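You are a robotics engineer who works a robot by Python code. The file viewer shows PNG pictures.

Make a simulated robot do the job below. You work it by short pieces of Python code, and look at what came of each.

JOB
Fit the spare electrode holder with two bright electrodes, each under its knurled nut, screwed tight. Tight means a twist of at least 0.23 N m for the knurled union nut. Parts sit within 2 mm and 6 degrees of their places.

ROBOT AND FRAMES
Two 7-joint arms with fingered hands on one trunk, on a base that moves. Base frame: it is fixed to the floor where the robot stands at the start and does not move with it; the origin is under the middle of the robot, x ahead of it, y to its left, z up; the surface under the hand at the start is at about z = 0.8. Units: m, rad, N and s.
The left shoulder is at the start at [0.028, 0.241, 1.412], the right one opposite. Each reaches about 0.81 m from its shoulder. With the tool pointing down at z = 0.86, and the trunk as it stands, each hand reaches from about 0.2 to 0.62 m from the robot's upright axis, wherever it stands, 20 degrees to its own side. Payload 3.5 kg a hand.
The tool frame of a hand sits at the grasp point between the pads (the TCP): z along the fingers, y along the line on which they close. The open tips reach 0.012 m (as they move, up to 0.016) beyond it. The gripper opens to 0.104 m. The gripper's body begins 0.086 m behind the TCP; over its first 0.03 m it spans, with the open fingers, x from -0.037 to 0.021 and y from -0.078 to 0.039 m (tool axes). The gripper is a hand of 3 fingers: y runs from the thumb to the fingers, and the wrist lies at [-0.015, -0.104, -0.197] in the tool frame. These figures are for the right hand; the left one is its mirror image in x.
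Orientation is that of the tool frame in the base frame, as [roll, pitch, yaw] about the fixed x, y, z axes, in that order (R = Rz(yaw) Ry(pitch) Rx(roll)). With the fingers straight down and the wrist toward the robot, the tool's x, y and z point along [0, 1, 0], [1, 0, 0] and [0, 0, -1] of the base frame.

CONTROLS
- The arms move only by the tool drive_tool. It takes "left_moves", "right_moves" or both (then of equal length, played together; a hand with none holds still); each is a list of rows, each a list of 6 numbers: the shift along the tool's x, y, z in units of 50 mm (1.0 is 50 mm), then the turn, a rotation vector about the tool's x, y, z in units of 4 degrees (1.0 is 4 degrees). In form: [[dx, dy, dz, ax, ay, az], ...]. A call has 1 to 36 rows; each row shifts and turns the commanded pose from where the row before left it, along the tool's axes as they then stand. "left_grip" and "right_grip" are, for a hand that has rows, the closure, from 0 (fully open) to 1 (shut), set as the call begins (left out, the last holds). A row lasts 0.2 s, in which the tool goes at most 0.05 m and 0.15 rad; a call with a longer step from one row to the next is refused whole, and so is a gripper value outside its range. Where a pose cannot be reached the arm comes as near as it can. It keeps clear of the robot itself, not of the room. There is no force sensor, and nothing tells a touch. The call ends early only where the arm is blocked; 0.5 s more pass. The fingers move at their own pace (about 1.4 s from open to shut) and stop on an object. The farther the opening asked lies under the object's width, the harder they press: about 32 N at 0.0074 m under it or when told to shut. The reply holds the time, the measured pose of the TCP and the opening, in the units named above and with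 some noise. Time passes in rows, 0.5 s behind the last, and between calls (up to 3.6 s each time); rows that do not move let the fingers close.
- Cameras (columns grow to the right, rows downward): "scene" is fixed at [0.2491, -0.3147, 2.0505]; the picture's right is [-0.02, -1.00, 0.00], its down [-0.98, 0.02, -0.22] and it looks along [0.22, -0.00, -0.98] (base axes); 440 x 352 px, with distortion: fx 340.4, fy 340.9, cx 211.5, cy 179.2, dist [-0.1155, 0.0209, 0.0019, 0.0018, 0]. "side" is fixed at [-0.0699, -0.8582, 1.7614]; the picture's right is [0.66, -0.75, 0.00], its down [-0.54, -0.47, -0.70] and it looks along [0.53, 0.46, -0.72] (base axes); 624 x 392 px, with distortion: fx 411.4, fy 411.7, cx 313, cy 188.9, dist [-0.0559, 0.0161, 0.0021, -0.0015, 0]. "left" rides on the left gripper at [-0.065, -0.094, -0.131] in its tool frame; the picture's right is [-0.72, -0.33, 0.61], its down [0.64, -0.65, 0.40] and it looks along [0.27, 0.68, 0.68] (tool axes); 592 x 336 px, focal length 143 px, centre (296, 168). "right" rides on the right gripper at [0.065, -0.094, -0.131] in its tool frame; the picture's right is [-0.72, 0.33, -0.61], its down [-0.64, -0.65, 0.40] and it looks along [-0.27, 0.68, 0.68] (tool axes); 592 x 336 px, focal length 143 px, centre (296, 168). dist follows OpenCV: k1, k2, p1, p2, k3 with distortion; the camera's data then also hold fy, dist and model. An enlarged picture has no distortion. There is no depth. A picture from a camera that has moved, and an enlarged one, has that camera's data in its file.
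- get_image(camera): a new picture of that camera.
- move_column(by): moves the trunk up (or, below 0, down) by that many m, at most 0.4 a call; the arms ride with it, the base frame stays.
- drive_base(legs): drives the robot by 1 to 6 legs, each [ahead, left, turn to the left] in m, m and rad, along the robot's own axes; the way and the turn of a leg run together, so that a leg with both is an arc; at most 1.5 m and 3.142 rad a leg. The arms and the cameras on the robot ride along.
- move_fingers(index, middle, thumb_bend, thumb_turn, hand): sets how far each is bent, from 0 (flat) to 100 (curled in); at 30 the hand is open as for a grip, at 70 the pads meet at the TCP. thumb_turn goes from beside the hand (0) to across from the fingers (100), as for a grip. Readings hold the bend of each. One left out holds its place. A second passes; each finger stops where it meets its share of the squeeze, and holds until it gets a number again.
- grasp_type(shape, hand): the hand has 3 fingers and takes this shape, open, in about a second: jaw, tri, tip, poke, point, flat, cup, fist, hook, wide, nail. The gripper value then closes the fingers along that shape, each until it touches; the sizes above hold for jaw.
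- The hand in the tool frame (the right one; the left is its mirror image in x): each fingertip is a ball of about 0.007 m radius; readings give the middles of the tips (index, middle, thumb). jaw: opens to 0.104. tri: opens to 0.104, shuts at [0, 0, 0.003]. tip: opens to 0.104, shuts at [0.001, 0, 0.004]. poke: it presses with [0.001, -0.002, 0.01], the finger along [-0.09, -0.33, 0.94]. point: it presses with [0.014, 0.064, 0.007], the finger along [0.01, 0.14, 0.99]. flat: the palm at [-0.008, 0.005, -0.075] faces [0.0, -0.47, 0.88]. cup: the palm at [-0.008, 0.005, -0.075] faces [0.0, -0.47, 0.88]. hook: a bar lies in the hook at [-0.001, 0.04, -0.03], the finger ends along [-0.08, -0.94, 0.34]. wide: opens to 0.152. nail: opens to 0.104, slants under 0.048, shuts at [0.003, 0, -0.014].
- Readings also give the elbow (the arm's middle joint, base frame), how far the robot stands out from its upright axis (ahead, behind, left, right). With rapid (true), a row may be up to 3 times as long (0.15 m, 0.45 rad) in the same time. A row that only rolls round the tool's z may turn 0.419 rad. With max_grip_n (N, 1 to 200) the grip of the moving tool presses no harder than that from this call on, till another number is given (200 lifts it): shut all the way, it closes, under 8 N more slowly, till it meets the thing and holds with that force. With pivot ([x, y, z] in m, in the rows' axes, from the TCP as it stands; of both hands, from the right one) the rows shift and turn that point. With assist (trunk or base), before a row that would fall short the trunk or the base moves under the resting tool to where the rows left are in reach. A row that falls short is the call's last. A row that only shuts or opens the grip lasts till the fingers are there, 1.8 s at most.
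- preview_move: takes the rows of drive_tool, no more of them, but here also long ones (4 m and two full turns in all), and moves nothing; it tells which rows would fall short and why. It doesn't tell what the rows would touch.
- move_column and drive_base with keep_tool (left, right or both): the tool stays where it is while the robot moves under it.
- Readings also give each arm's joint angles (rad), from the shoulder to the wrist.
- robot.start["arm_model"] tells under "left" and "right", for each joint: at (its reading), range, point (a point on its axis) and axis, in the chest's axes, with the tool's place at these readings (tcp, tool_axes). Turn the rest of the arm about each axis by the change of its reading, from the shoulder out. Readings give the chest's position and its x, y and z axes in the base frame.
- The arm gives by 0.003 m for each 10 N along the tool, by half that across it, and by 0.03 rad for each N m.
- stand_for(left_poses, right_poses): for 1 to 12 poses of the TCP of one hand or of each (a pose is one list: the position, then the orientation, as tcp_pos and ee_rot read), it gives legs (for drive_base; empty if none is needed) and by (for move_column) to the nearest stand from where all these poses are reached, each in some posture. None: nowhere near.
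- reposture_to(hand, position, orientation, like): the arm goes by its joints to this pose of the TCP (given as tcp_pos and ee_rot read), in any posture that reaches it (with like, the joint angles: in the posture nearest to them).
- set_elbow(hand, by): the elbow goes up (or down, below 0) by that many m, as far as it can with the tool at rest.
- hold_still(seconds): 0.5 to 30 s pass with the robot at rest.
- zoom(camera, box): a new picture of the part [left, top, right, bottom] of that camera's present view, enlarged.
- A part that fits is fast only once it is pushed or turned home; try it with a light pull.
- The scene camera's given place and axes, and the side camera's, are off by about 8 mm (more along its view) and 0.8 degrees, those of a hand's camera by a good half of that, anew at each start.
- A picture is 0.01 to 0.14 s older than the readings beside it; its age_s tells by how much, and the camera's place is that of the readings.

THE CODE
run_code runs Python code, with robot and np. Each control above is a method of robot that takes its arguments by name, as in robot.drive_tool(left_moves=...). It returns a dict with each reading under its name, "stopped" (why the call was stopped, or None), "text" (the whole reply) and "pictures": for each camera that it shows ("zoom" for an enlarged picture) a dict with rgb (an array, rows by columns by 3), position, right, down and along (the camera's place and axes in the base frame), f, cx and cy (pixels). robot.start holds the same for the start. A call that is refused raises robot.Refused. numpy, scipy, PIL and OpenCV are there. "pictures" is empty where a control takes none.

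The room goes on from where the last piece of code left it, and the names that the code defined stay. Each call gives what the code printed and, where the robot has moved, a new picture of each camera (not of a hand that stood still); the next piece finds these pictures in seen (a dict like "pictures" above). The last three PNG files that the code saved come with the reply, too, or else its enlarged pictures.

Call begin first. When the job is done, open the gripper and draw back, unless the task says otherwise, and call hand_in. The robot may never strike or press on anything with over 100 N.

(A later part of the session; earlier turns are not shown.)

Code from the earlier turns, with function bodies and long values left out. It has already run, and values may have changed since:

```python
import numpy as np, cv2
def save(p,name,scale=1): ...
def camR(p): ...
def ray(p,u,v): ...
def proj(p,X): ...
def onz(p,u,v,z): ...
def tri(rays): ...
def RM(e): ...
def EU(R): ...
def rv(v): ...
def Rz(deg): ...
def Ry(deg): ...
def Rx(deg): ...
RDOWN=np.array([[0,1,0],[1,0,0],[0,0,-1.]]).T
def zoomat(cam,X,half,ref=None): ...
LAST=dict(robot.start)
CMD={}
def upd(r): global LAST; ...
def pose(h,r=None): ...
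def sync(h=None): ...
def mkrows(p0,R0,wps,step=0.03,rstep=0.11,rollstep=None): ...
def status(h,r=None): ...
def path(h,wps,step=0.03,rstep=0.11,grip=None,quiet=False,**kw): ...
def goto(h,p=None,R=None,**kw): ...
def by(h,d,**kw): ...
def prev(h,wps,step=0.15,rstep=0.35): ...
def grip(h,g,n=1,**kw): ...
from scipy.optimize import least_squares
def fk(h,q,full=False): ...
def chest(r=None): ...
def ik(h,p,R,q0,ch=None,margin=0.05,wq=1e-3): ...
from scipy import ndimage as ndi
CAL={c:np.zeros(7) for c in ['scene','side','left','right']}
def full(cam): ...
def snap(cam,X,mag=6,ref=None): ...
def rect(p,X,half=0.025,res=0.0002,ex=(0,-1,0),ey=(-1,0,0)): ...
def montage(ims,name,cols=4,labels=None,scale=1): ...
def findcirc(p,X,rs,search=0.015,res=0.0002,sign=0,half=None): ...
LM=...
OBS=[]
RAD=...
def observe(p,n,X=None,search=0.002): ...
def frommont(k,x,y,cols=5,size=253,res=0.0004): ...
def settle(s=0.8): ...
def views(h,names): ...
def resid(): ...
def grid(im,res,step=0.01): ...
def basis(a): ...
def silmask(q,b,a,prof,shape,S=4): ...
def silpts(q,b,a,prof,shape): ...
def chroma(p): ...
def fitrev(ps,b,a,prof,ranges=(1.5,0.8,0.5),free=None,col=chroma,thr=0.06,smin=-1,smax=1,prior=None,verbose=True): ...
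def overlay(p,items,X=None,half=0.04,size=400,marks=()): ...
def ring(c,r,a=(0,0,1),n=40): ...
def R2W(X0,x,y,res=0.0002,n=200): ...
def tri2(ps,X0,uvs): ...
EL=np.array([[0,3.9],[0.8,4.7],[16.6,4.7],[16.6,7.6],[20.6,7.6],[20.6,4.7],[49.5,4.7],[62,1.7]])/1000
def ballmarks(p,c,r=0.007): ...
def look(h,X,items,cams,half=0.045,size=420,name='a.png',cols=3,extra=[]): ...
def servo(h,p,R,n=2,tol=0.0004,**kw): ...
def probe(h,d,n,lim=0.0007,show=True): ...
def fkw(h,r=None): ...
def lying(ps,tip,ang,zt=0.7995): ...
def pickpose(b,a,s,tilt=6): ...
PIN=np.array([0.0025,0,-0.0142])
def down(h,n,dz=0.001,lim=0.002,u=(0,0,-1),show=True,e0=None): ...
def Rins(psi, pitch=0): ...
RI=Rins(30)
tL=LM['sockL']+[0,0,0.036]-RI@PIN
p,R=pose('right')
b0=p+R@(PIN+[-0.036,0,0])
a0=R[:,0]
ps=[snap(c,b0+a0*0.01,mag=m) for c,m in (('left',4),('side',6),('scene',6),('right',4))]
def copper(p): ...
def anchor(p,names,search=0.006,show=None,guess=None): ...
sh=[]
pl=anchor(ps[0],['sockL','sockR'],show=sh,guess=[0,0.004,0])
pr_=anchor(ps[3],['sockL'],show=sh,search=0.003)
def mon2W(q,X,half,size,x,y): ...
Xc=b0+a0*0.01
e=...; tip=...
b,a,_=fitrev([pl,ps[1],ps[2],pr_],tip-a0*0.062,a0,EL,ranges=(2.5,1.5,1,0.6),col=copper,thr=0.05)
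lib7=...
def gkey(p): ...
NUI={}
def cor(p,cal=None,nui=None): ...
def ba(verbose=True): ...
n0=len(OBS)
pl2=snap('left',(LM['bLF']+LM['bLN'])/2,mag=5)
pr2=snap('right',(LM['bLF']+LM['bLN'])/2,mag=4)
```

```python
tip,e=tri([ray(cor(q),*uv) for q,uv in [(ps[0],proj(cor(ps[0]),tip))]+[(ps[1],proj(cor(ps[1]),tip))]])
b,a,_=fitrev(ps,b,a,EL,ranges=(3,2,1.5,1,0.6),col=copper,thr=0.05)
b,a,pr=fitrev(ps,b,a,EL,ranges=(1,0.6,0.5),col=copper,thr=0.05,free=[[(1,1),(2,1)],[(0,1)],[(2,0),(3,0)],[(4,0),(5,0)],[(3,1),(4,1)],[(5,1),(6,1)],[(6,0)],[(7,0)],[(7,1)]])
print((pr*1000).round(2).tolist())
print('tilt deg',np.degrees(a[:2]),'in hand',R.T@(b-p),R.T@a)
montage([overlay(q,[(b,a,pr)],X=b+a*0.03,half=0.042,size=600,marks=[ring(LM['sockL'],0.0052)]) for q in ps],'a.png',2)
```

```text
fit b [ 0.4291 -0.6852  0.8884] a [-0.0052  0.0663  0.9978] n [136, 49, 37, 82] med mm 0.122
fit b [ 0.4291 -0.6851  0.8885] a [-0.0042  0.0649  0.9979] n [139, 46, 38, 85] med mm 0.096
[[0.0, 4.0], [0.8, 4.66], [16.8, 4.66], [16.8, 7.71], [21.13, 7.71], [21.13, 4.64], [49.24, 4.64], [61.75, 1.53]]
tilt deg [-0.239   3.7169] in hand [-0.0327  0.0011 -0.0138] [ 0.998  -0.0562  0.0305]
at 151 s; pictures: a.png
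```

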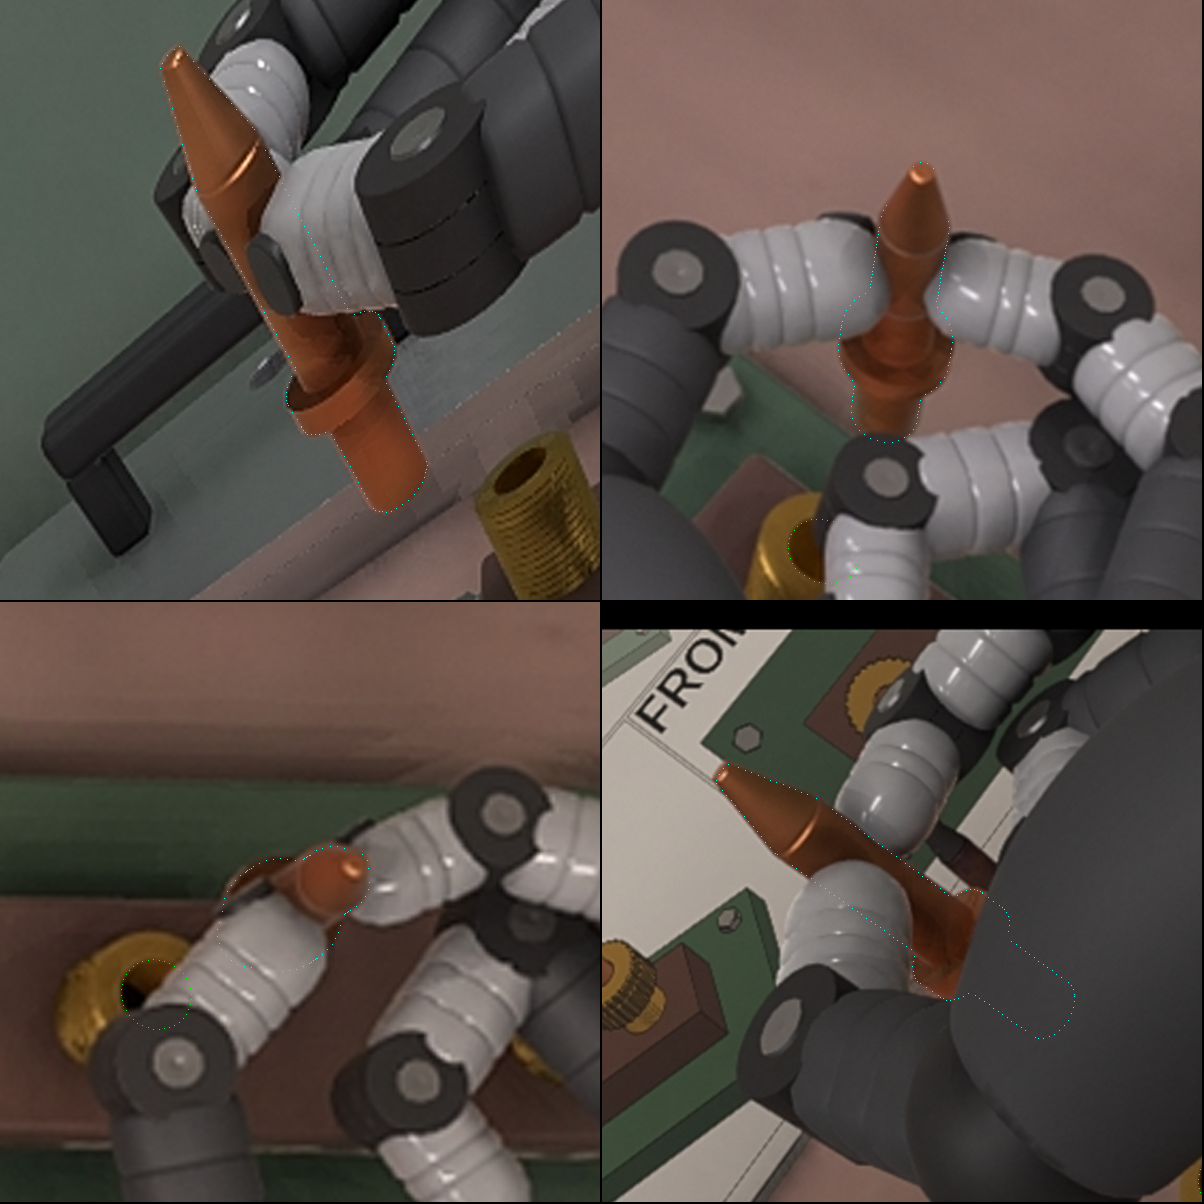

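```python
EL=np.array([[0,4.0],[0.8,4.7],[16.8,4.7],[16.8,7.75],[21,7.75],[21,4.7],[49.3,4.7],[61.8,1.55]])/1000
def align(a,t=(0,0,1)):
    c=np.cross(a,t); s=np.linalg.norm(c); return rv(c/s*np.arcsin(s)) if s>1e-9 else np.eye(3)
def carry(h,b,bt,dR):
    """commanded pose that takes the held point b to bt, turning by dR"""
    p,R=CMD[h]; return np.array(bt)+dR@(p-b),dR@R
S=LM['sockL']
dR=Rz(-10)@align(a)
w1=carry('right',b,S+[0,0,0.035],dR); w2=carry('right',b,S+[0,0,0.008],dR); w3=carry('right',b,S+[0,0,-0.017],dR)
r=prev('right',[w1,w2,w3],step=0.02,rstep=0.1)
if 'every row' in r['text']:
    path('right',[w1,w2],step=0.008,rstep=0.05); settle(1.0)
    b=S+[0,0,0.008]; a=np.array([0,0,1.])
    def measure(b,a,S,cams=(('left',4),('side',6),('scene',6),('right',4)),name='a.png',ranges=(2.5,1.5,1,0.6)):
        ps=[snap(c,b+a*0.022,mag=m) for c,m in cams]
        b,a,_=fitrev(ps,b,a,EL,ranges=ranges,col=copper,thr=0.05)
        print('shank end - socket mm',((b-S)*1000).round(2),'tilt deg',np.degrees(a[:2]).round(2))
        montage([overlay(q,[(b,a,EL)],X=b+a*0.02,half=0.05,size=600,marks=[ring(LM['sockL'],0.0052),ring(LM['sockR'],0.0052)]) for q in ps],name,2)
        return b,a,ps
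    b,a,ps=measure(b,a,S)
```

```text
every row is in reach
right fingertips at the last pose, as now bent (base frame): [[0.428, -0.69, 0.871], [0.383, -0.696, 0.856], [0.42, -0.672, 0.87]]
t=152.8 right p=[ 0.4384 -0.6785  0.8921] e=[-62.4 -86.1 -97.3] w=0.0045 q=[-0.2   0.1  -0.02  1.59  1.02  0.41  0.75] | err mm [-0.2 -0.9 -0.5] deg [ 0.15 -0.1   0.26]
fit b [ 0.4262 -0.6826  0.8573] a [ 0.0011 -0.0009  1.    ] n [107, 49, 24, 74] med mm 0.142
shank end - socket mm [-0.52  0.34  7.47] tilt deg [ 0.06 -0.05]
at 154 s; pictures: scene, right, side, a.png
```

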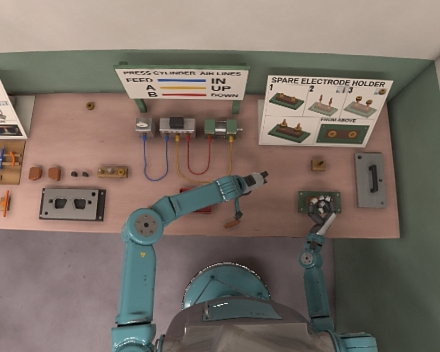

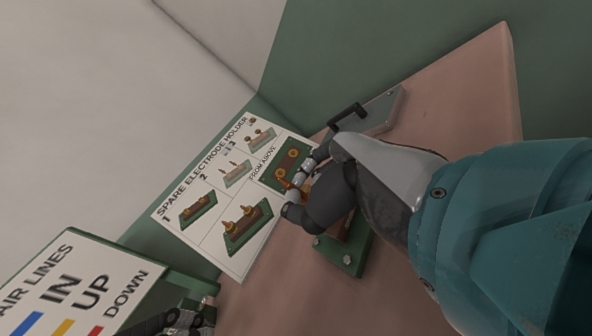

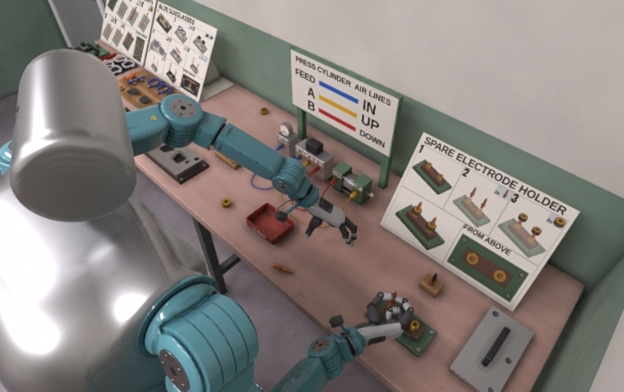

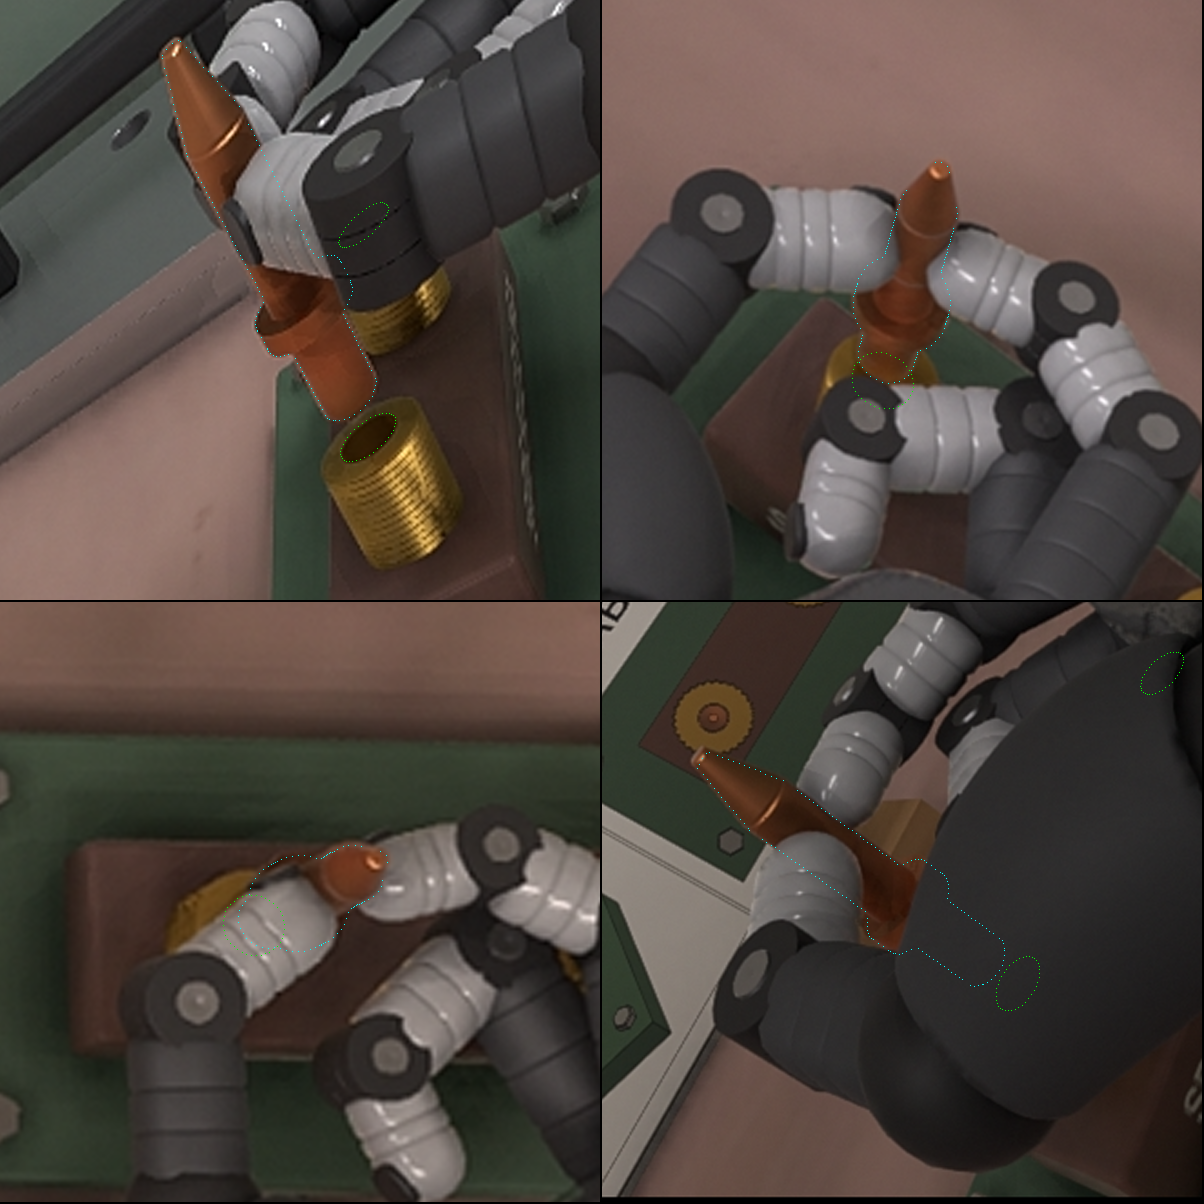

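```python
C3=(('left',5),('side',6),('scene',6))
b,a,_=fitrev(ps[:3],b,a,EL,ranges=(1,0.6),col=copper,thr=0.05); print((b-S)*1000,np.degrees(a[:2]), gkey(ps[0]) in NUI)
bt=S+[0,0,0.002]
goto('right',*carry('right',b,bt,np.eye(3)),step=0.002); settle(1.0)
b,a,ps=measure(bt,a,S,C3)
```

```text
fit b [ 0.4262 -0.6823  0.8572] a [ 0.0016 -0.0053  1.    ] n [110, 45, 23] med mm 0.118
[-0.5509  0.6403  7.4162] [ 0.0915 -0.3063] False
t=154.6 right p=[ 0.44   -0.679   0.8877] e=[-61.  -86.2 -98.9] w=0.0045 q=[-0.19  0.11 -0.04  1.57  1.02  0.43  0.77] | err mm [ 0.9 -0.8  0.5] deg [ 0.08 -0.19  0.08]
fit b [ 0.4272 -0.6825  0.8525] a [ 0.002  -0.0055  1.    ] n [102, 43, 28] med mm 0.1
shank end - socket mm [0.4  0.37 2.71] tilt deg [ 0.11 -0.31]
at 156 s; pictures: scene, right, side, a.png
```

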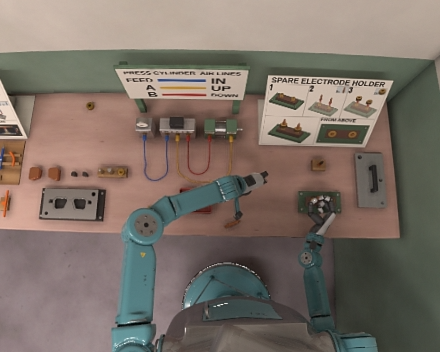

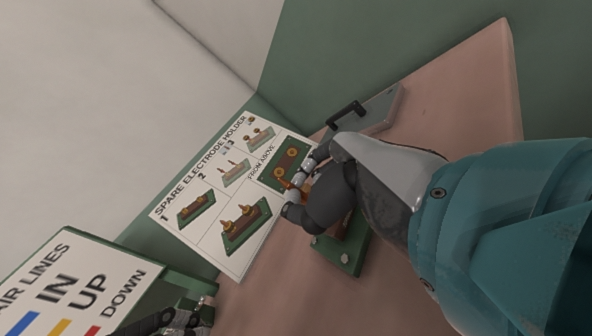

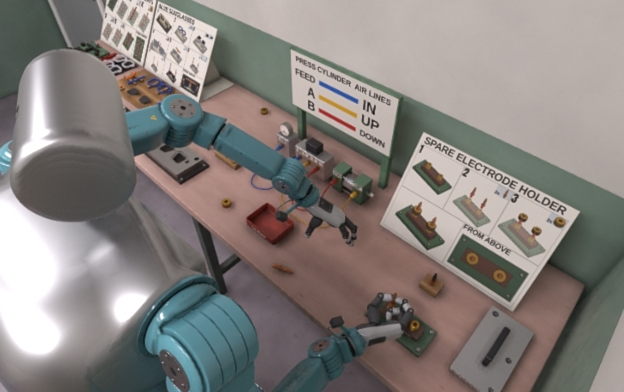

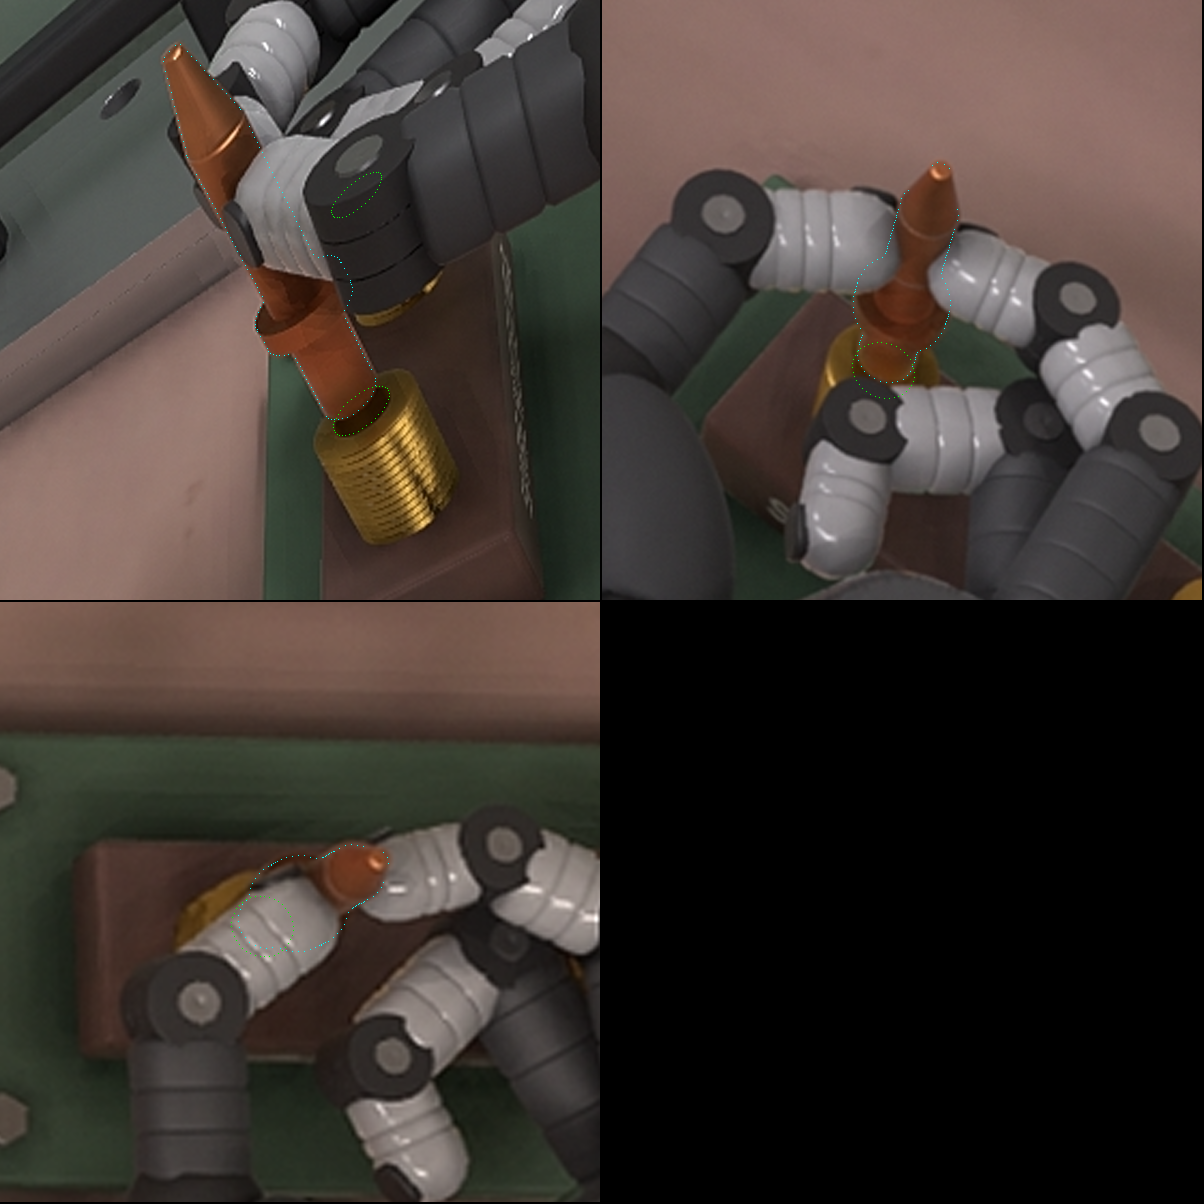

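```python
by('right',[-0.0002,-0.0003,-0.006],step=0.0015); settle(1.0); status('right')
def measure(b,a,S,cams=C3,name='a.png',ranges=(2.5,1.5,1,0.6),cols=3,size=420):
    ps=[snap(c,b+a*0.022,mag=m) for c,m in cams]
    b,a,_=fitrev(ps,b,a,EL,ranges=ranges,col=copper,thr=0.05,smin=max(-1,S[2]-b[2]+0.003) if b[2]<S[2] else -1)
    print('shank end - socket mm',((b-S)*1000).round(2),'tilt deg',np.degrees(a[:2]).round(2))
    montage([overlay(q,[(b,a,EL)],X=b+a*0.025,half=0.045,size=size,marks=[ring(S,0.0052)]) for q in ps],name,cols)
    return b,a,ps
b,a,ps=measure(b+[0,0,-0.006],a,S)
```

```text
t=156.8 right p=[ 0.4392 -0.6796  0.8828] e=[-61.5 -86.1 -98.3] w=0.0044 q=[-0.18  0.12 -0.05  1.54  1.01  0.45  0.79] | err mm [ 0.3 -1.1  1.6] deg [ 0.19 -0.17  0.14]
t=157.8 right p=[ 0.4389 -0.6795  0.8823] e=[-60.6 -86.2 -99.2] w=0.0044 q=[-0.18  0.12 -0.05  1.54  1.01  0.45  0.79] | err mm [-0.  -1.   1.1] deg [ 0.07 -0.22  0.2 ]
fit b [ 0.4252 -0.679   0.8498] a [ 0.0535 -0.1297  0.9901] n [95, 43, 36] med mm 0.092
shank end - socket mm [-1.54  3.92 -0.04] tilt deg [ 3.07 -7.43]
at 158 s; pictures: scene, right, side, a.png
```

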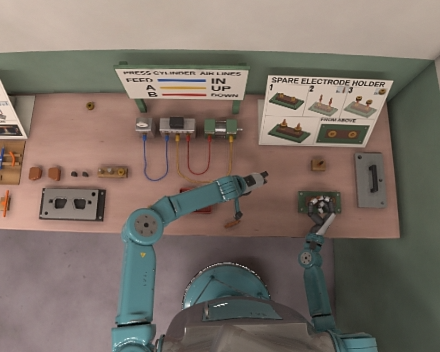

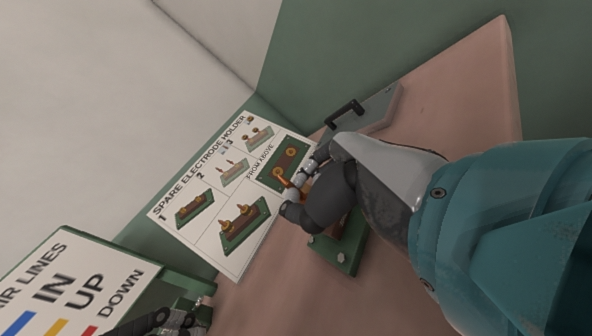

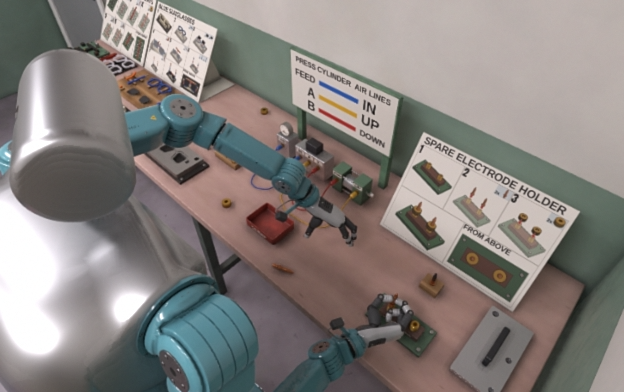

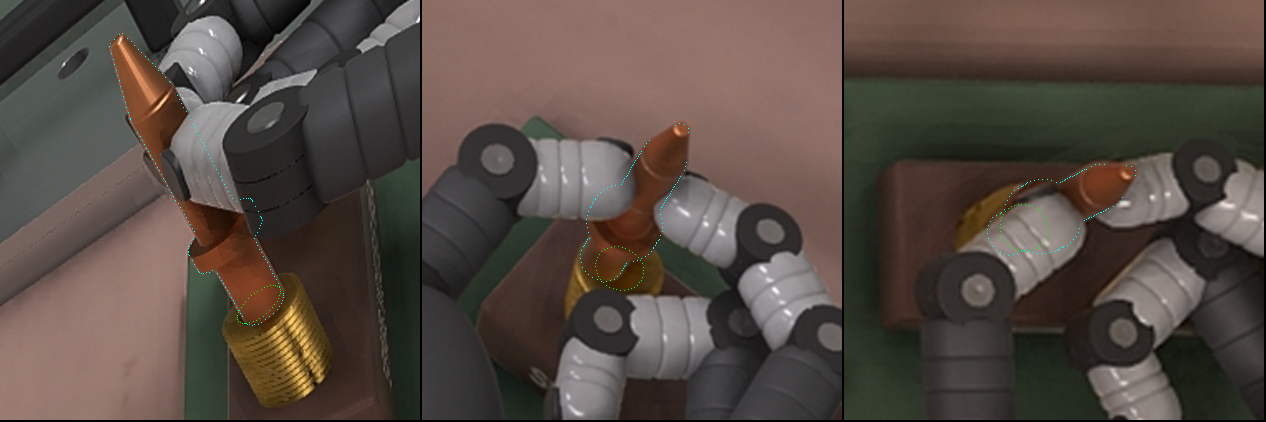

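```python
by('right',[0,0,0.008],step=0.002); settle(1.0); status('right')
SK=np.array([[-0.020,0.0095],[-0.0005,0.0095],[0,0.009]]); SK[:,0]+=0.020
def brass(p):
    f=np.asarray(p['rgb']).astype(float); f=ndi.gaussian_filter(f,(0.6,0.6,0)); return (f[...,1]-f[...,2])/(f.sum(-1)+15)
b,a,ps=measure(b+[0,-0.002,0.005],np.array([0.03,-0.07,1]),S,ranges=(3,2.5,1.5,1,0.6))
f=findcirc(ps[0],S,[0.0052],search=0.002,half=0.016,res=0.0001); print((f['X']-S)*1000,f['r'])
save(f['im'],'b.png')
```

```text
t=159.1 right p=[ 0.4386 -0.6803  0.8886] e=[-62.3 -86.1 -97.6] w=0.004 q=[-0.2   0.1  -0.03  1.57  1.02  0.42  0.76] | err mm [-0.3 -1.8 -0.6] deg [ 0.2  -0.12  0.03]
t=160.1 right p=[ 0.4385 -0.6802  0.8887] e=[-62.3 -86.1 -97.6] w=0.004 q=[-0.2   0.1  -0.03  1.57  1.02  0.42  0.76] | err mm [-0.4 -1.7 -0.5] deg [ 0.2  -0.12  0.03]
fit b [ 0.4253 -0.6802  0.8545] a [ 0.0476 -0.0718  0.9963] n [113, 47, 34] med mm 0.095
shank end - socket mm [-1.44  2.73  4.71] tilt deg [ 2.73 -4.12]
[-0.2375  0.7     0.    ] 0.005175
at 160 s; pictures: scene, right, side, a.png, b.png
```

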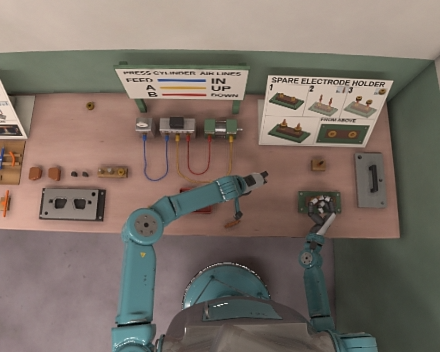

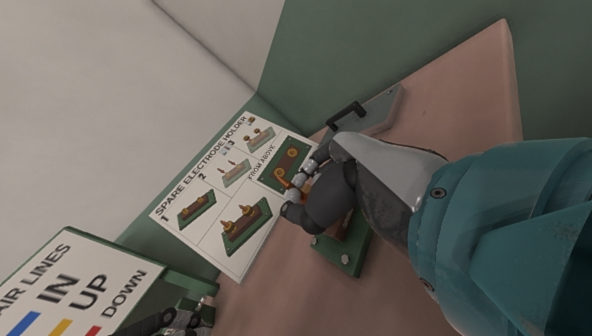

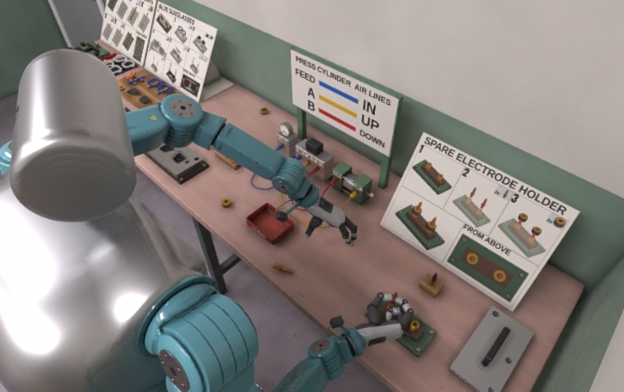

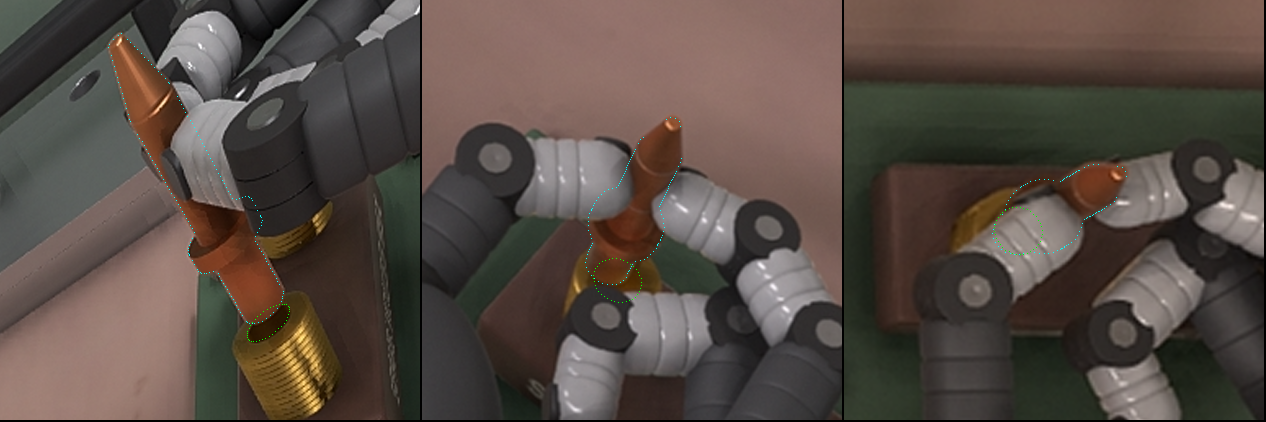

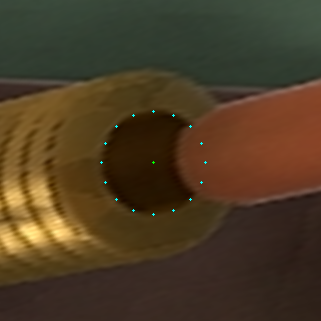

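```python
def anch(p,S,r=0.0052,search=0.002):
    f=findcirc(p,S,[r],search=search,half=0.012,res=0.0001); q=dict(cor(p)); q['position']=q['position']+(S-f['X']); q['anch']=((S-f['X'])*1000).round(2); q['r']=f['r']; return q
def measure(b,a,S,cams=C3,name='a.png',ranges=(2.5,1.5,1,0.6),cols=3,size=420,doanch=True):
    ps=[snap(c,b+a*0.022,mag=m) for c,m in cams]
    if doanch:
        ps[0]=anch(ps[0],S); print('  anchor',ps[0]['anch'],round(ps[0]['r']*1000,2))
    b,a,_=fitrev(ps,b,a,EL,ranges=ranges,col=copper,thr=0.05,smin=max(-1,S[2]-b[2]+0.003) if b[2]<S[2] else -1,verbose=False)
    print('shank end - socket mm',((b-S)*1000).round(2),'tilt deg',np.degrees(a[:2]).round(2))
    montage([overlay(q,[(b,a,EL)],X=b+a*0.025,half=0.045,size=size,marks=[ring(S,0.0052)]) for q in ps],name,cols)
    return b,a,ps
bt=S+[0,0,0.004]
goto('right',*carry('right',b,bt,align(a)),step=0.002,rstep=0.03); settle(1.0)
b,a,ps=measure(bt,np.array([0,0,1.]),S)
for hgt in (0.002,0.0012):
    bt=S+[0,0,hgt]
    goto('right',*carry('right',b,bt,np.eye(3)),step=0.001); settle(1.0)
    b,a,ps=measure(bt,a,S,ranges=(1.5,1,0.6))
montage([overlay(q,[(b,a,EL)],X=S+[0,0,0.006],half=0.018,size=420,marks=[ring(S,0.0052)]) for q in ps],'b.png',3)
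```

```text
t=161.0 right p=[ 0.4385 -0.6802  0.8884] e=[ 29.3 -86.9 171. ] w=0.0038 q=[-0.17  0.15 -0.09  1.51  0.95  0.53  0.82] | err mm [-0.2 -1.5 -0.5] deg [-0.09  0.04  0.2 ]
  anchor [ 0.2 -0.6  0. ] 5.2
shank end - socket mm [ 1.04 -2.74  3.92] tilt deg [-1.07  4.6 ]
t=163.0 right p=[ 0.4379 -0.6775  0.8876] e=[ 27.3 -86.9 172.9] w=0.0038 q=[-0.17  0.15 -0.09  1.51  0.95  0.54  0.82] | err mm [ 0.2 -1.5  0.6] deg [0.03 0.08 0.15]
  anchor [ 0.2  -0.74  0.  ] 5.12
shank end - socket mm [-0.12 -0.24  1.53] tilt deg [-0.62  4.31]
t=164.3 right p=[ 0.438  -0.6782  0.8864] e=[ 27.3 -86.9 172.9] w=0.0038 q=[-0.17  0.15 -0.09  1.5   0.95  0.54  0.82] | err mm [ 0.2 -2.5 -0.3] deg [0.03 0.08 0.15]
  anchor [ 0.2  -0.76  0.  ] 5.1
shank end - socket mm [-0.21 -0.2   1.52] tilt deg [-0.54  4.25]
at 165 s; pictures: scene, right, side, a.png, b.png
```

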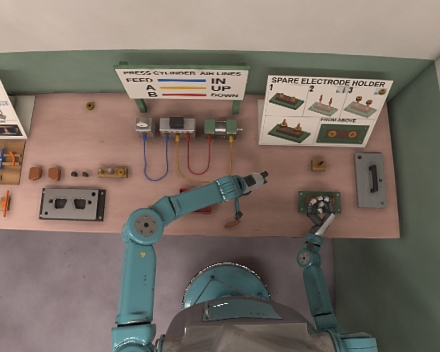

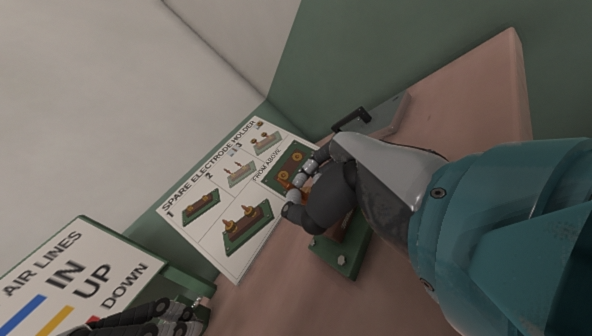

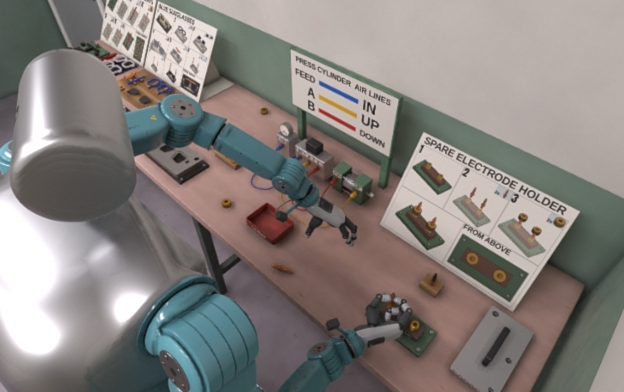

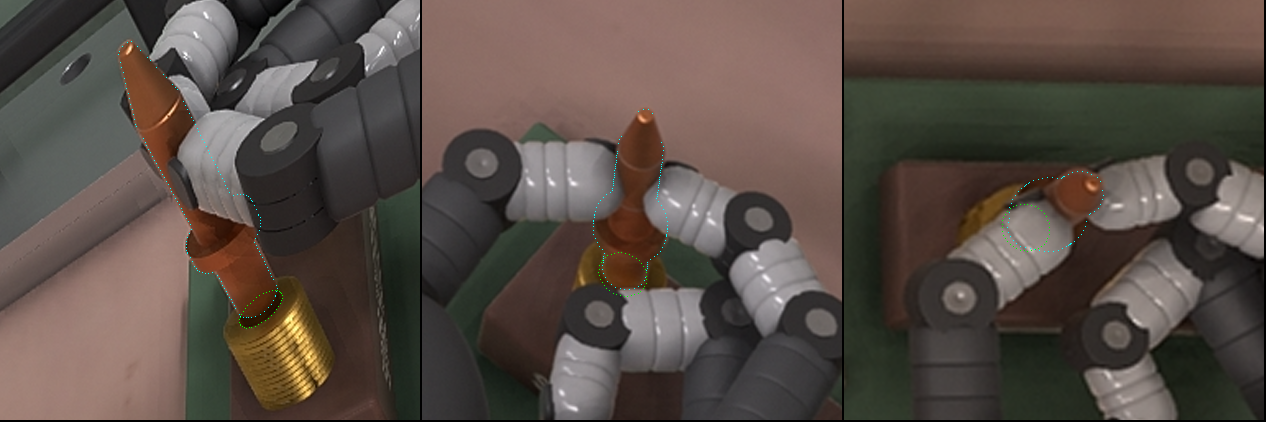

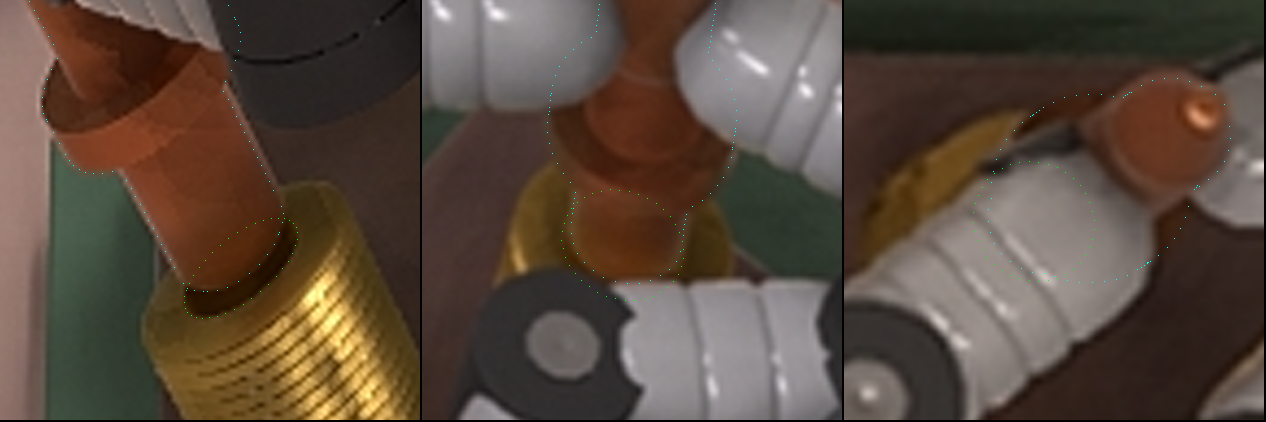

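```python
by('right',[0,0,0.002],step=0.002); b=b+[0,0,0.002]
bt=S+[0,0,0.0035]
goto('right',*carry('right',b,bt,align(a)),step=0.002,rstep=0.03); settle(2.0)
b,a,ps=measure(bt,np.array([0,0,1.]),S)
for hgt in (0.002,0.0012):
    bt=S+[0,0,hgt]
    goto('right',*carry('right',b,bt,np.eye(3)),step=0.001); settle(1.5)
    b,a,ps=measure(bt,a,S,ranges=(1.5,1,0.6))
montage([overlay(q,[(b,a,EL)],X=S+[0,0,0.006],half=0.018,size=420,marks=[ring(S,0.0052)]) for q in ps],'b.png',3)
```

```text
t=165.9 right p=[ 0.4373 -0.6768  0.8879] e=[ 28.2 -87.  172. ] w=0.0038 q=[-0.18  0.15 -0.09  1.51  0.95  0.54  0.81] | err mm [-0.5 -1.1 -0.8] deg [-0.01  0.15  0.09]
t=166.8 right p=[ 0.4386 -0.6791  0.887 ] e=[ -33.8  -85.5 -126.1] w=0.0038 q=[-0.18  0.14 -0.08  1.52  0.98  0.5   0.83] | err mm [ 0.3 -0.9 -2. ] deg [-0.24 -0.03  0.15]
  anchor [ 0.25 -0.69  0.  ] 5.15
shank end - socket mm [ 0.79 -0.09  2.66] tilt deg [-0.14  0.75]
t=169.2 right p=[ 0.4377 -0.6799  0.887 ] e=[ -33.8  -85.5 -126.1] w=0.0038 q=[-0.18  0.14 -0.08  1.53  0.98  0.5   0.83] | err mm [ 0.2 -1.8 -1.3] deg [-0.24 -0.03  0.15]
  anchor [ 0.22 -0.65  0.  ] 5.15
shank end - socket mm [-0.35  0.27  2.58] tilt deg [0.05 0.31]
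t=171.2 right p=[ 0.4372 -0.6779  0.8859] e=[ -33.8  -85.5 -126.2] w=0.0041 q=[-0.18  0.14 -0.08  1.52  0.98  0.51  0.84] | err mm [-0.7  0.4 -1. ] deg [-0.24 -0.03  0.04]
  anchor [ 0.25 -0.62  0.  ] 5.18
shank end - socket mm [-1.45  0.12  1.28] tilt deg [1.55 0.49]
at 173 s; pictures: scene, right, side, a.png, b.png
```

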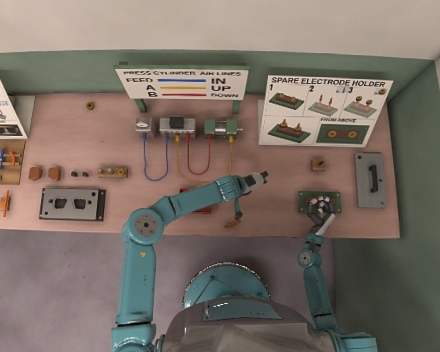

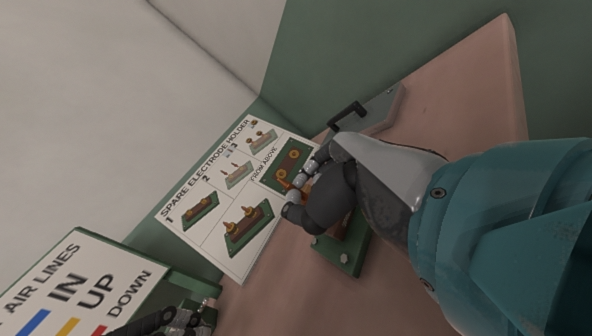

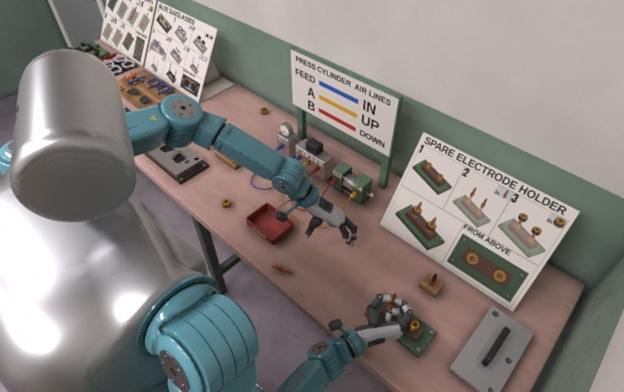

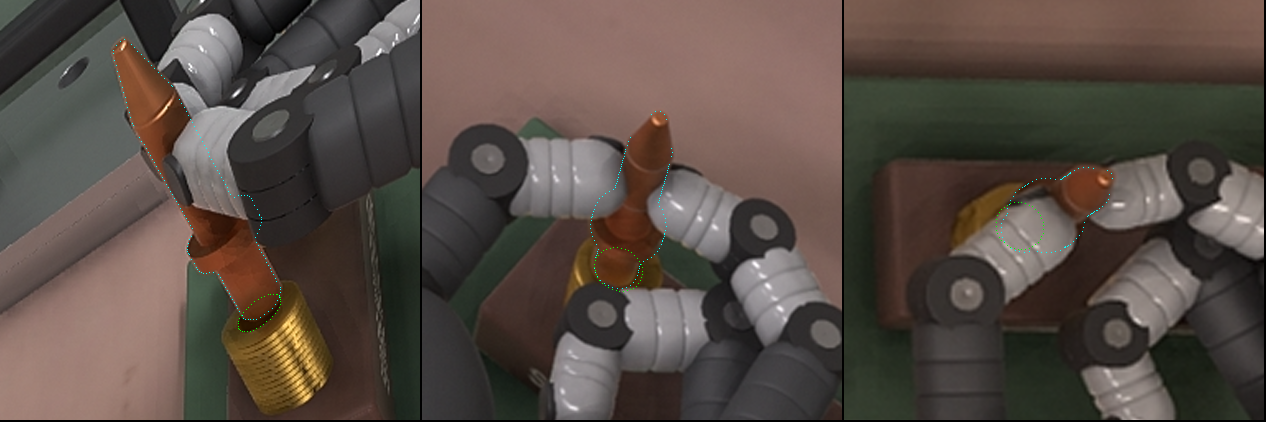

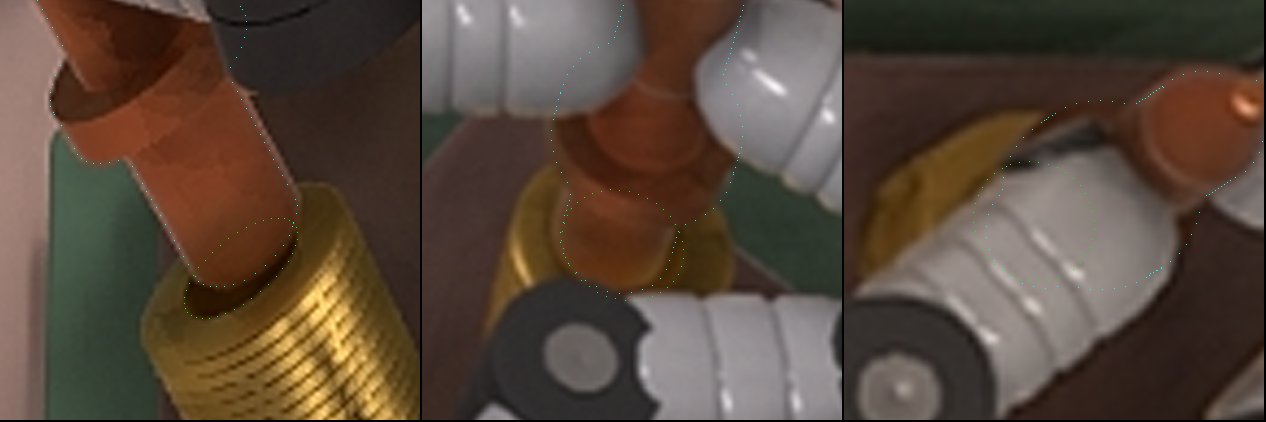

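```python
for i in range(3):
    d=S-b; d[2]=0
    if np.linalg.norm(d)<0.00025: break
    by('right',d*0.85,step=0.0005); settle(1.0)
    b,a,ps=measure(b+d*0.85,a,S,ranges=(1.5,1,0.6))
montage([overlay(q,[(b,a,EL)],X=S+[0,0,0.006],half=0.018,size=420,marks=[ring(S,0.0052)]) for q in ps],'b.png',3)
```

```text
t=173.6 right p=[ 0.4398 -0.68    0.8858] e=[ -33.8  -85.5 -126.1] w=0.0041 q=[-0.17  0.14 -0.08  1.52  0.98  0.5   0.84] | err mm [ 0.7 -1.5 -1.1] deg [-0.24 -0.03  0.15]
  anchor [ 0.22 -0.77  0.  ] 5.12
shank end - socket mm [0.27 0.74 1.1 ] tilt deg [ 1.79 -0.31]
t=175.1 right p=[ 0.4402 -0.6804  0.8854] e=[ -33.8  -85.5 -126.1] w=0.0041 q=[-0.17  0.14 -0.08  1.52  0.98  0.5   0.84] | err mm [ 1.3 -1.3 -1.5] deg [-0.24 -0.03  0.15]
  anchor [ 0.2  -0.67  0.  ] 5.18
shank end - socket mm [0.15 0.2  1.03] tilt deg [ 1.88 -0.89]
t=176.6 right p=[ 0.4389 -0.6805  0.8863] e=[ -33.8  -85.5 -126.1] w=0.0041 q=[-0.18  0.14 -0.08  1.52  0.98  0.51  0.84] | err mm [ 0.1 -1.2 -0.6] deg [-0.24 -0.03  0.15]
  anchor [ 0.22 -0.77  0.  ] 5.12
shank end - socket mm [-0.72 -0.22  0.99] tilt deg [ 1.76 -0.37]
at 178 s; pictures: scene, side, a.png, b.png
```

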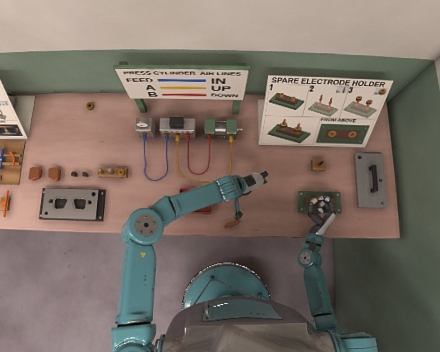

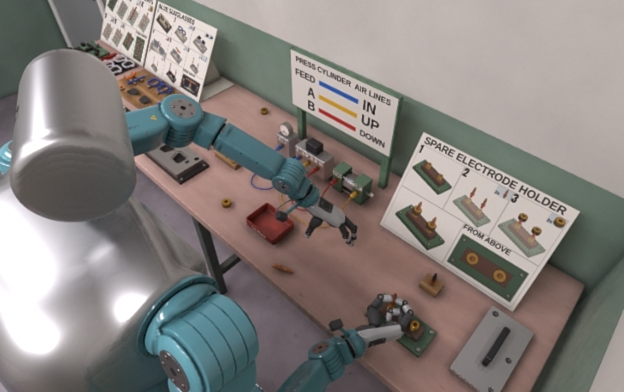

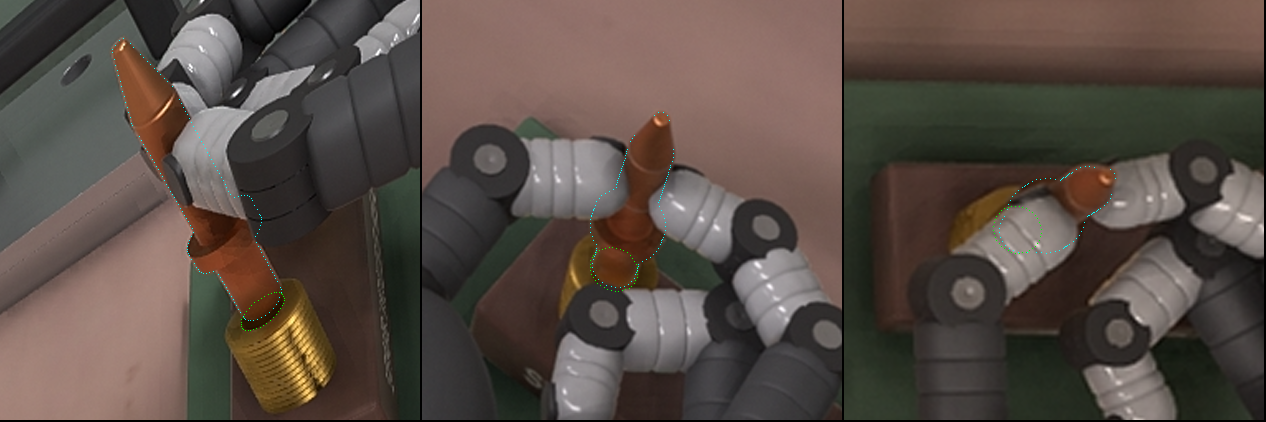

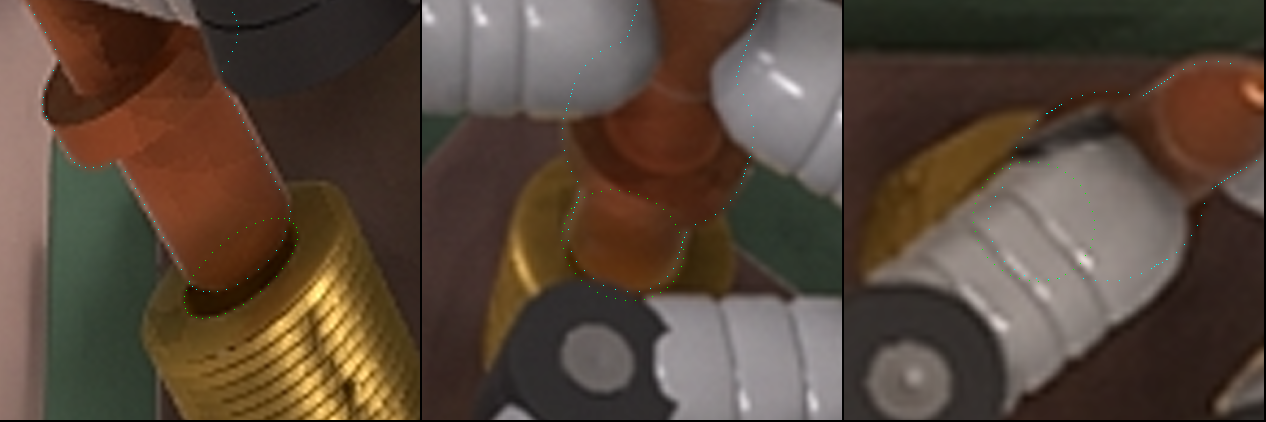

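```python
def insert_loop(b,a,S,n=6,doanch=True):
    for i in range(n):
        d=S-b; d[2]=0; h=b[2]-S[2]
        dz=-0.0009 if np.linalg.norm(d)<0.0009 else 0.0
        by('right',d*0.7+[0,0,dz],step=0.0006,quiet=True); settle(0.8)
        b,a,ps=measure(b+d*0.7+[0,0,dz],a,S,ranges=(1.5,1,0.6),doanch=doanch)
        if b[2]-S[2]<-0.0015 or np.linalg.norm(a[:2])>0.08: break
    montage([overlay(q,[(b,a,EL)],X=S+[0,0,0.006],half=0.018,size=420,marks=[ring(S,0.0052)]) for q in ps],'b.png',3)
    return b,a,ps
ANCH=np.array([0.00022,-0.0007,0])
def measure(b,a,S,cams=C3,name='a.png',ranges=(2.5,1.5,1,0.6),cols=3,size=420,doanch=True):
    global LEFTFIX
    ps=[snap(c,b+a*0.022,mag=m) for c,m in cams]
    if doanch:
        ps[0]=anch(ps[0],S); print('  anchor',ps[0]['anch'],round(ps[0]['r']*1000,2)); LEFTFIX=ps[0]
    else:
        q=dict(ps[0]); q.update({k:LEFTFIX[k] for k in('position','right','down','along')}); q['fixed']=True; ps[0]=q
    b,a,_=fitrev(ps,b,a,EL,ranges=ranges,col=copper,thr=0.05,smin=max(-1,S[2]-b[2]+0.003) if b[2]<S[2] else -1,verbose=False)
    print('shank end - socket mm',((b-S)*1000).round(2),'tilt deg',np.degrees(a[:2]).round(2),'w',LAST['right_width'])
    montage([overlay(q,[(b,a,EL)],X=b+a*0.025,half=0.045,size=size,marks=[ring(S,0.0052)]) for q in ps],name,cols)
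    return b,a,ps
LEFTFIX=ps[0]
b,a,ps=insert_loop(b,a,S,5,doanch=False)
```

```text
shank end - socket mm [ 0.13  0.24 -0.15] tilt deg [ 1.94 -0.99] w 0.0041
shank end - socket mm [ 0.26 -0.26 -0.14] tilt deg [ 1.77 -0.31] w 0.0041
shank end - socket mm [-0.47  0.11 -1.16] tilt deg [ 1.29 -0.82] w 0.0041
shank end - socket mm [-0.02 -0.23 -2.59] tilt deg [ 0.6 -0.2] w 0.0049
at 183 s; pictures: scene, right, side, a.png, b.png
```

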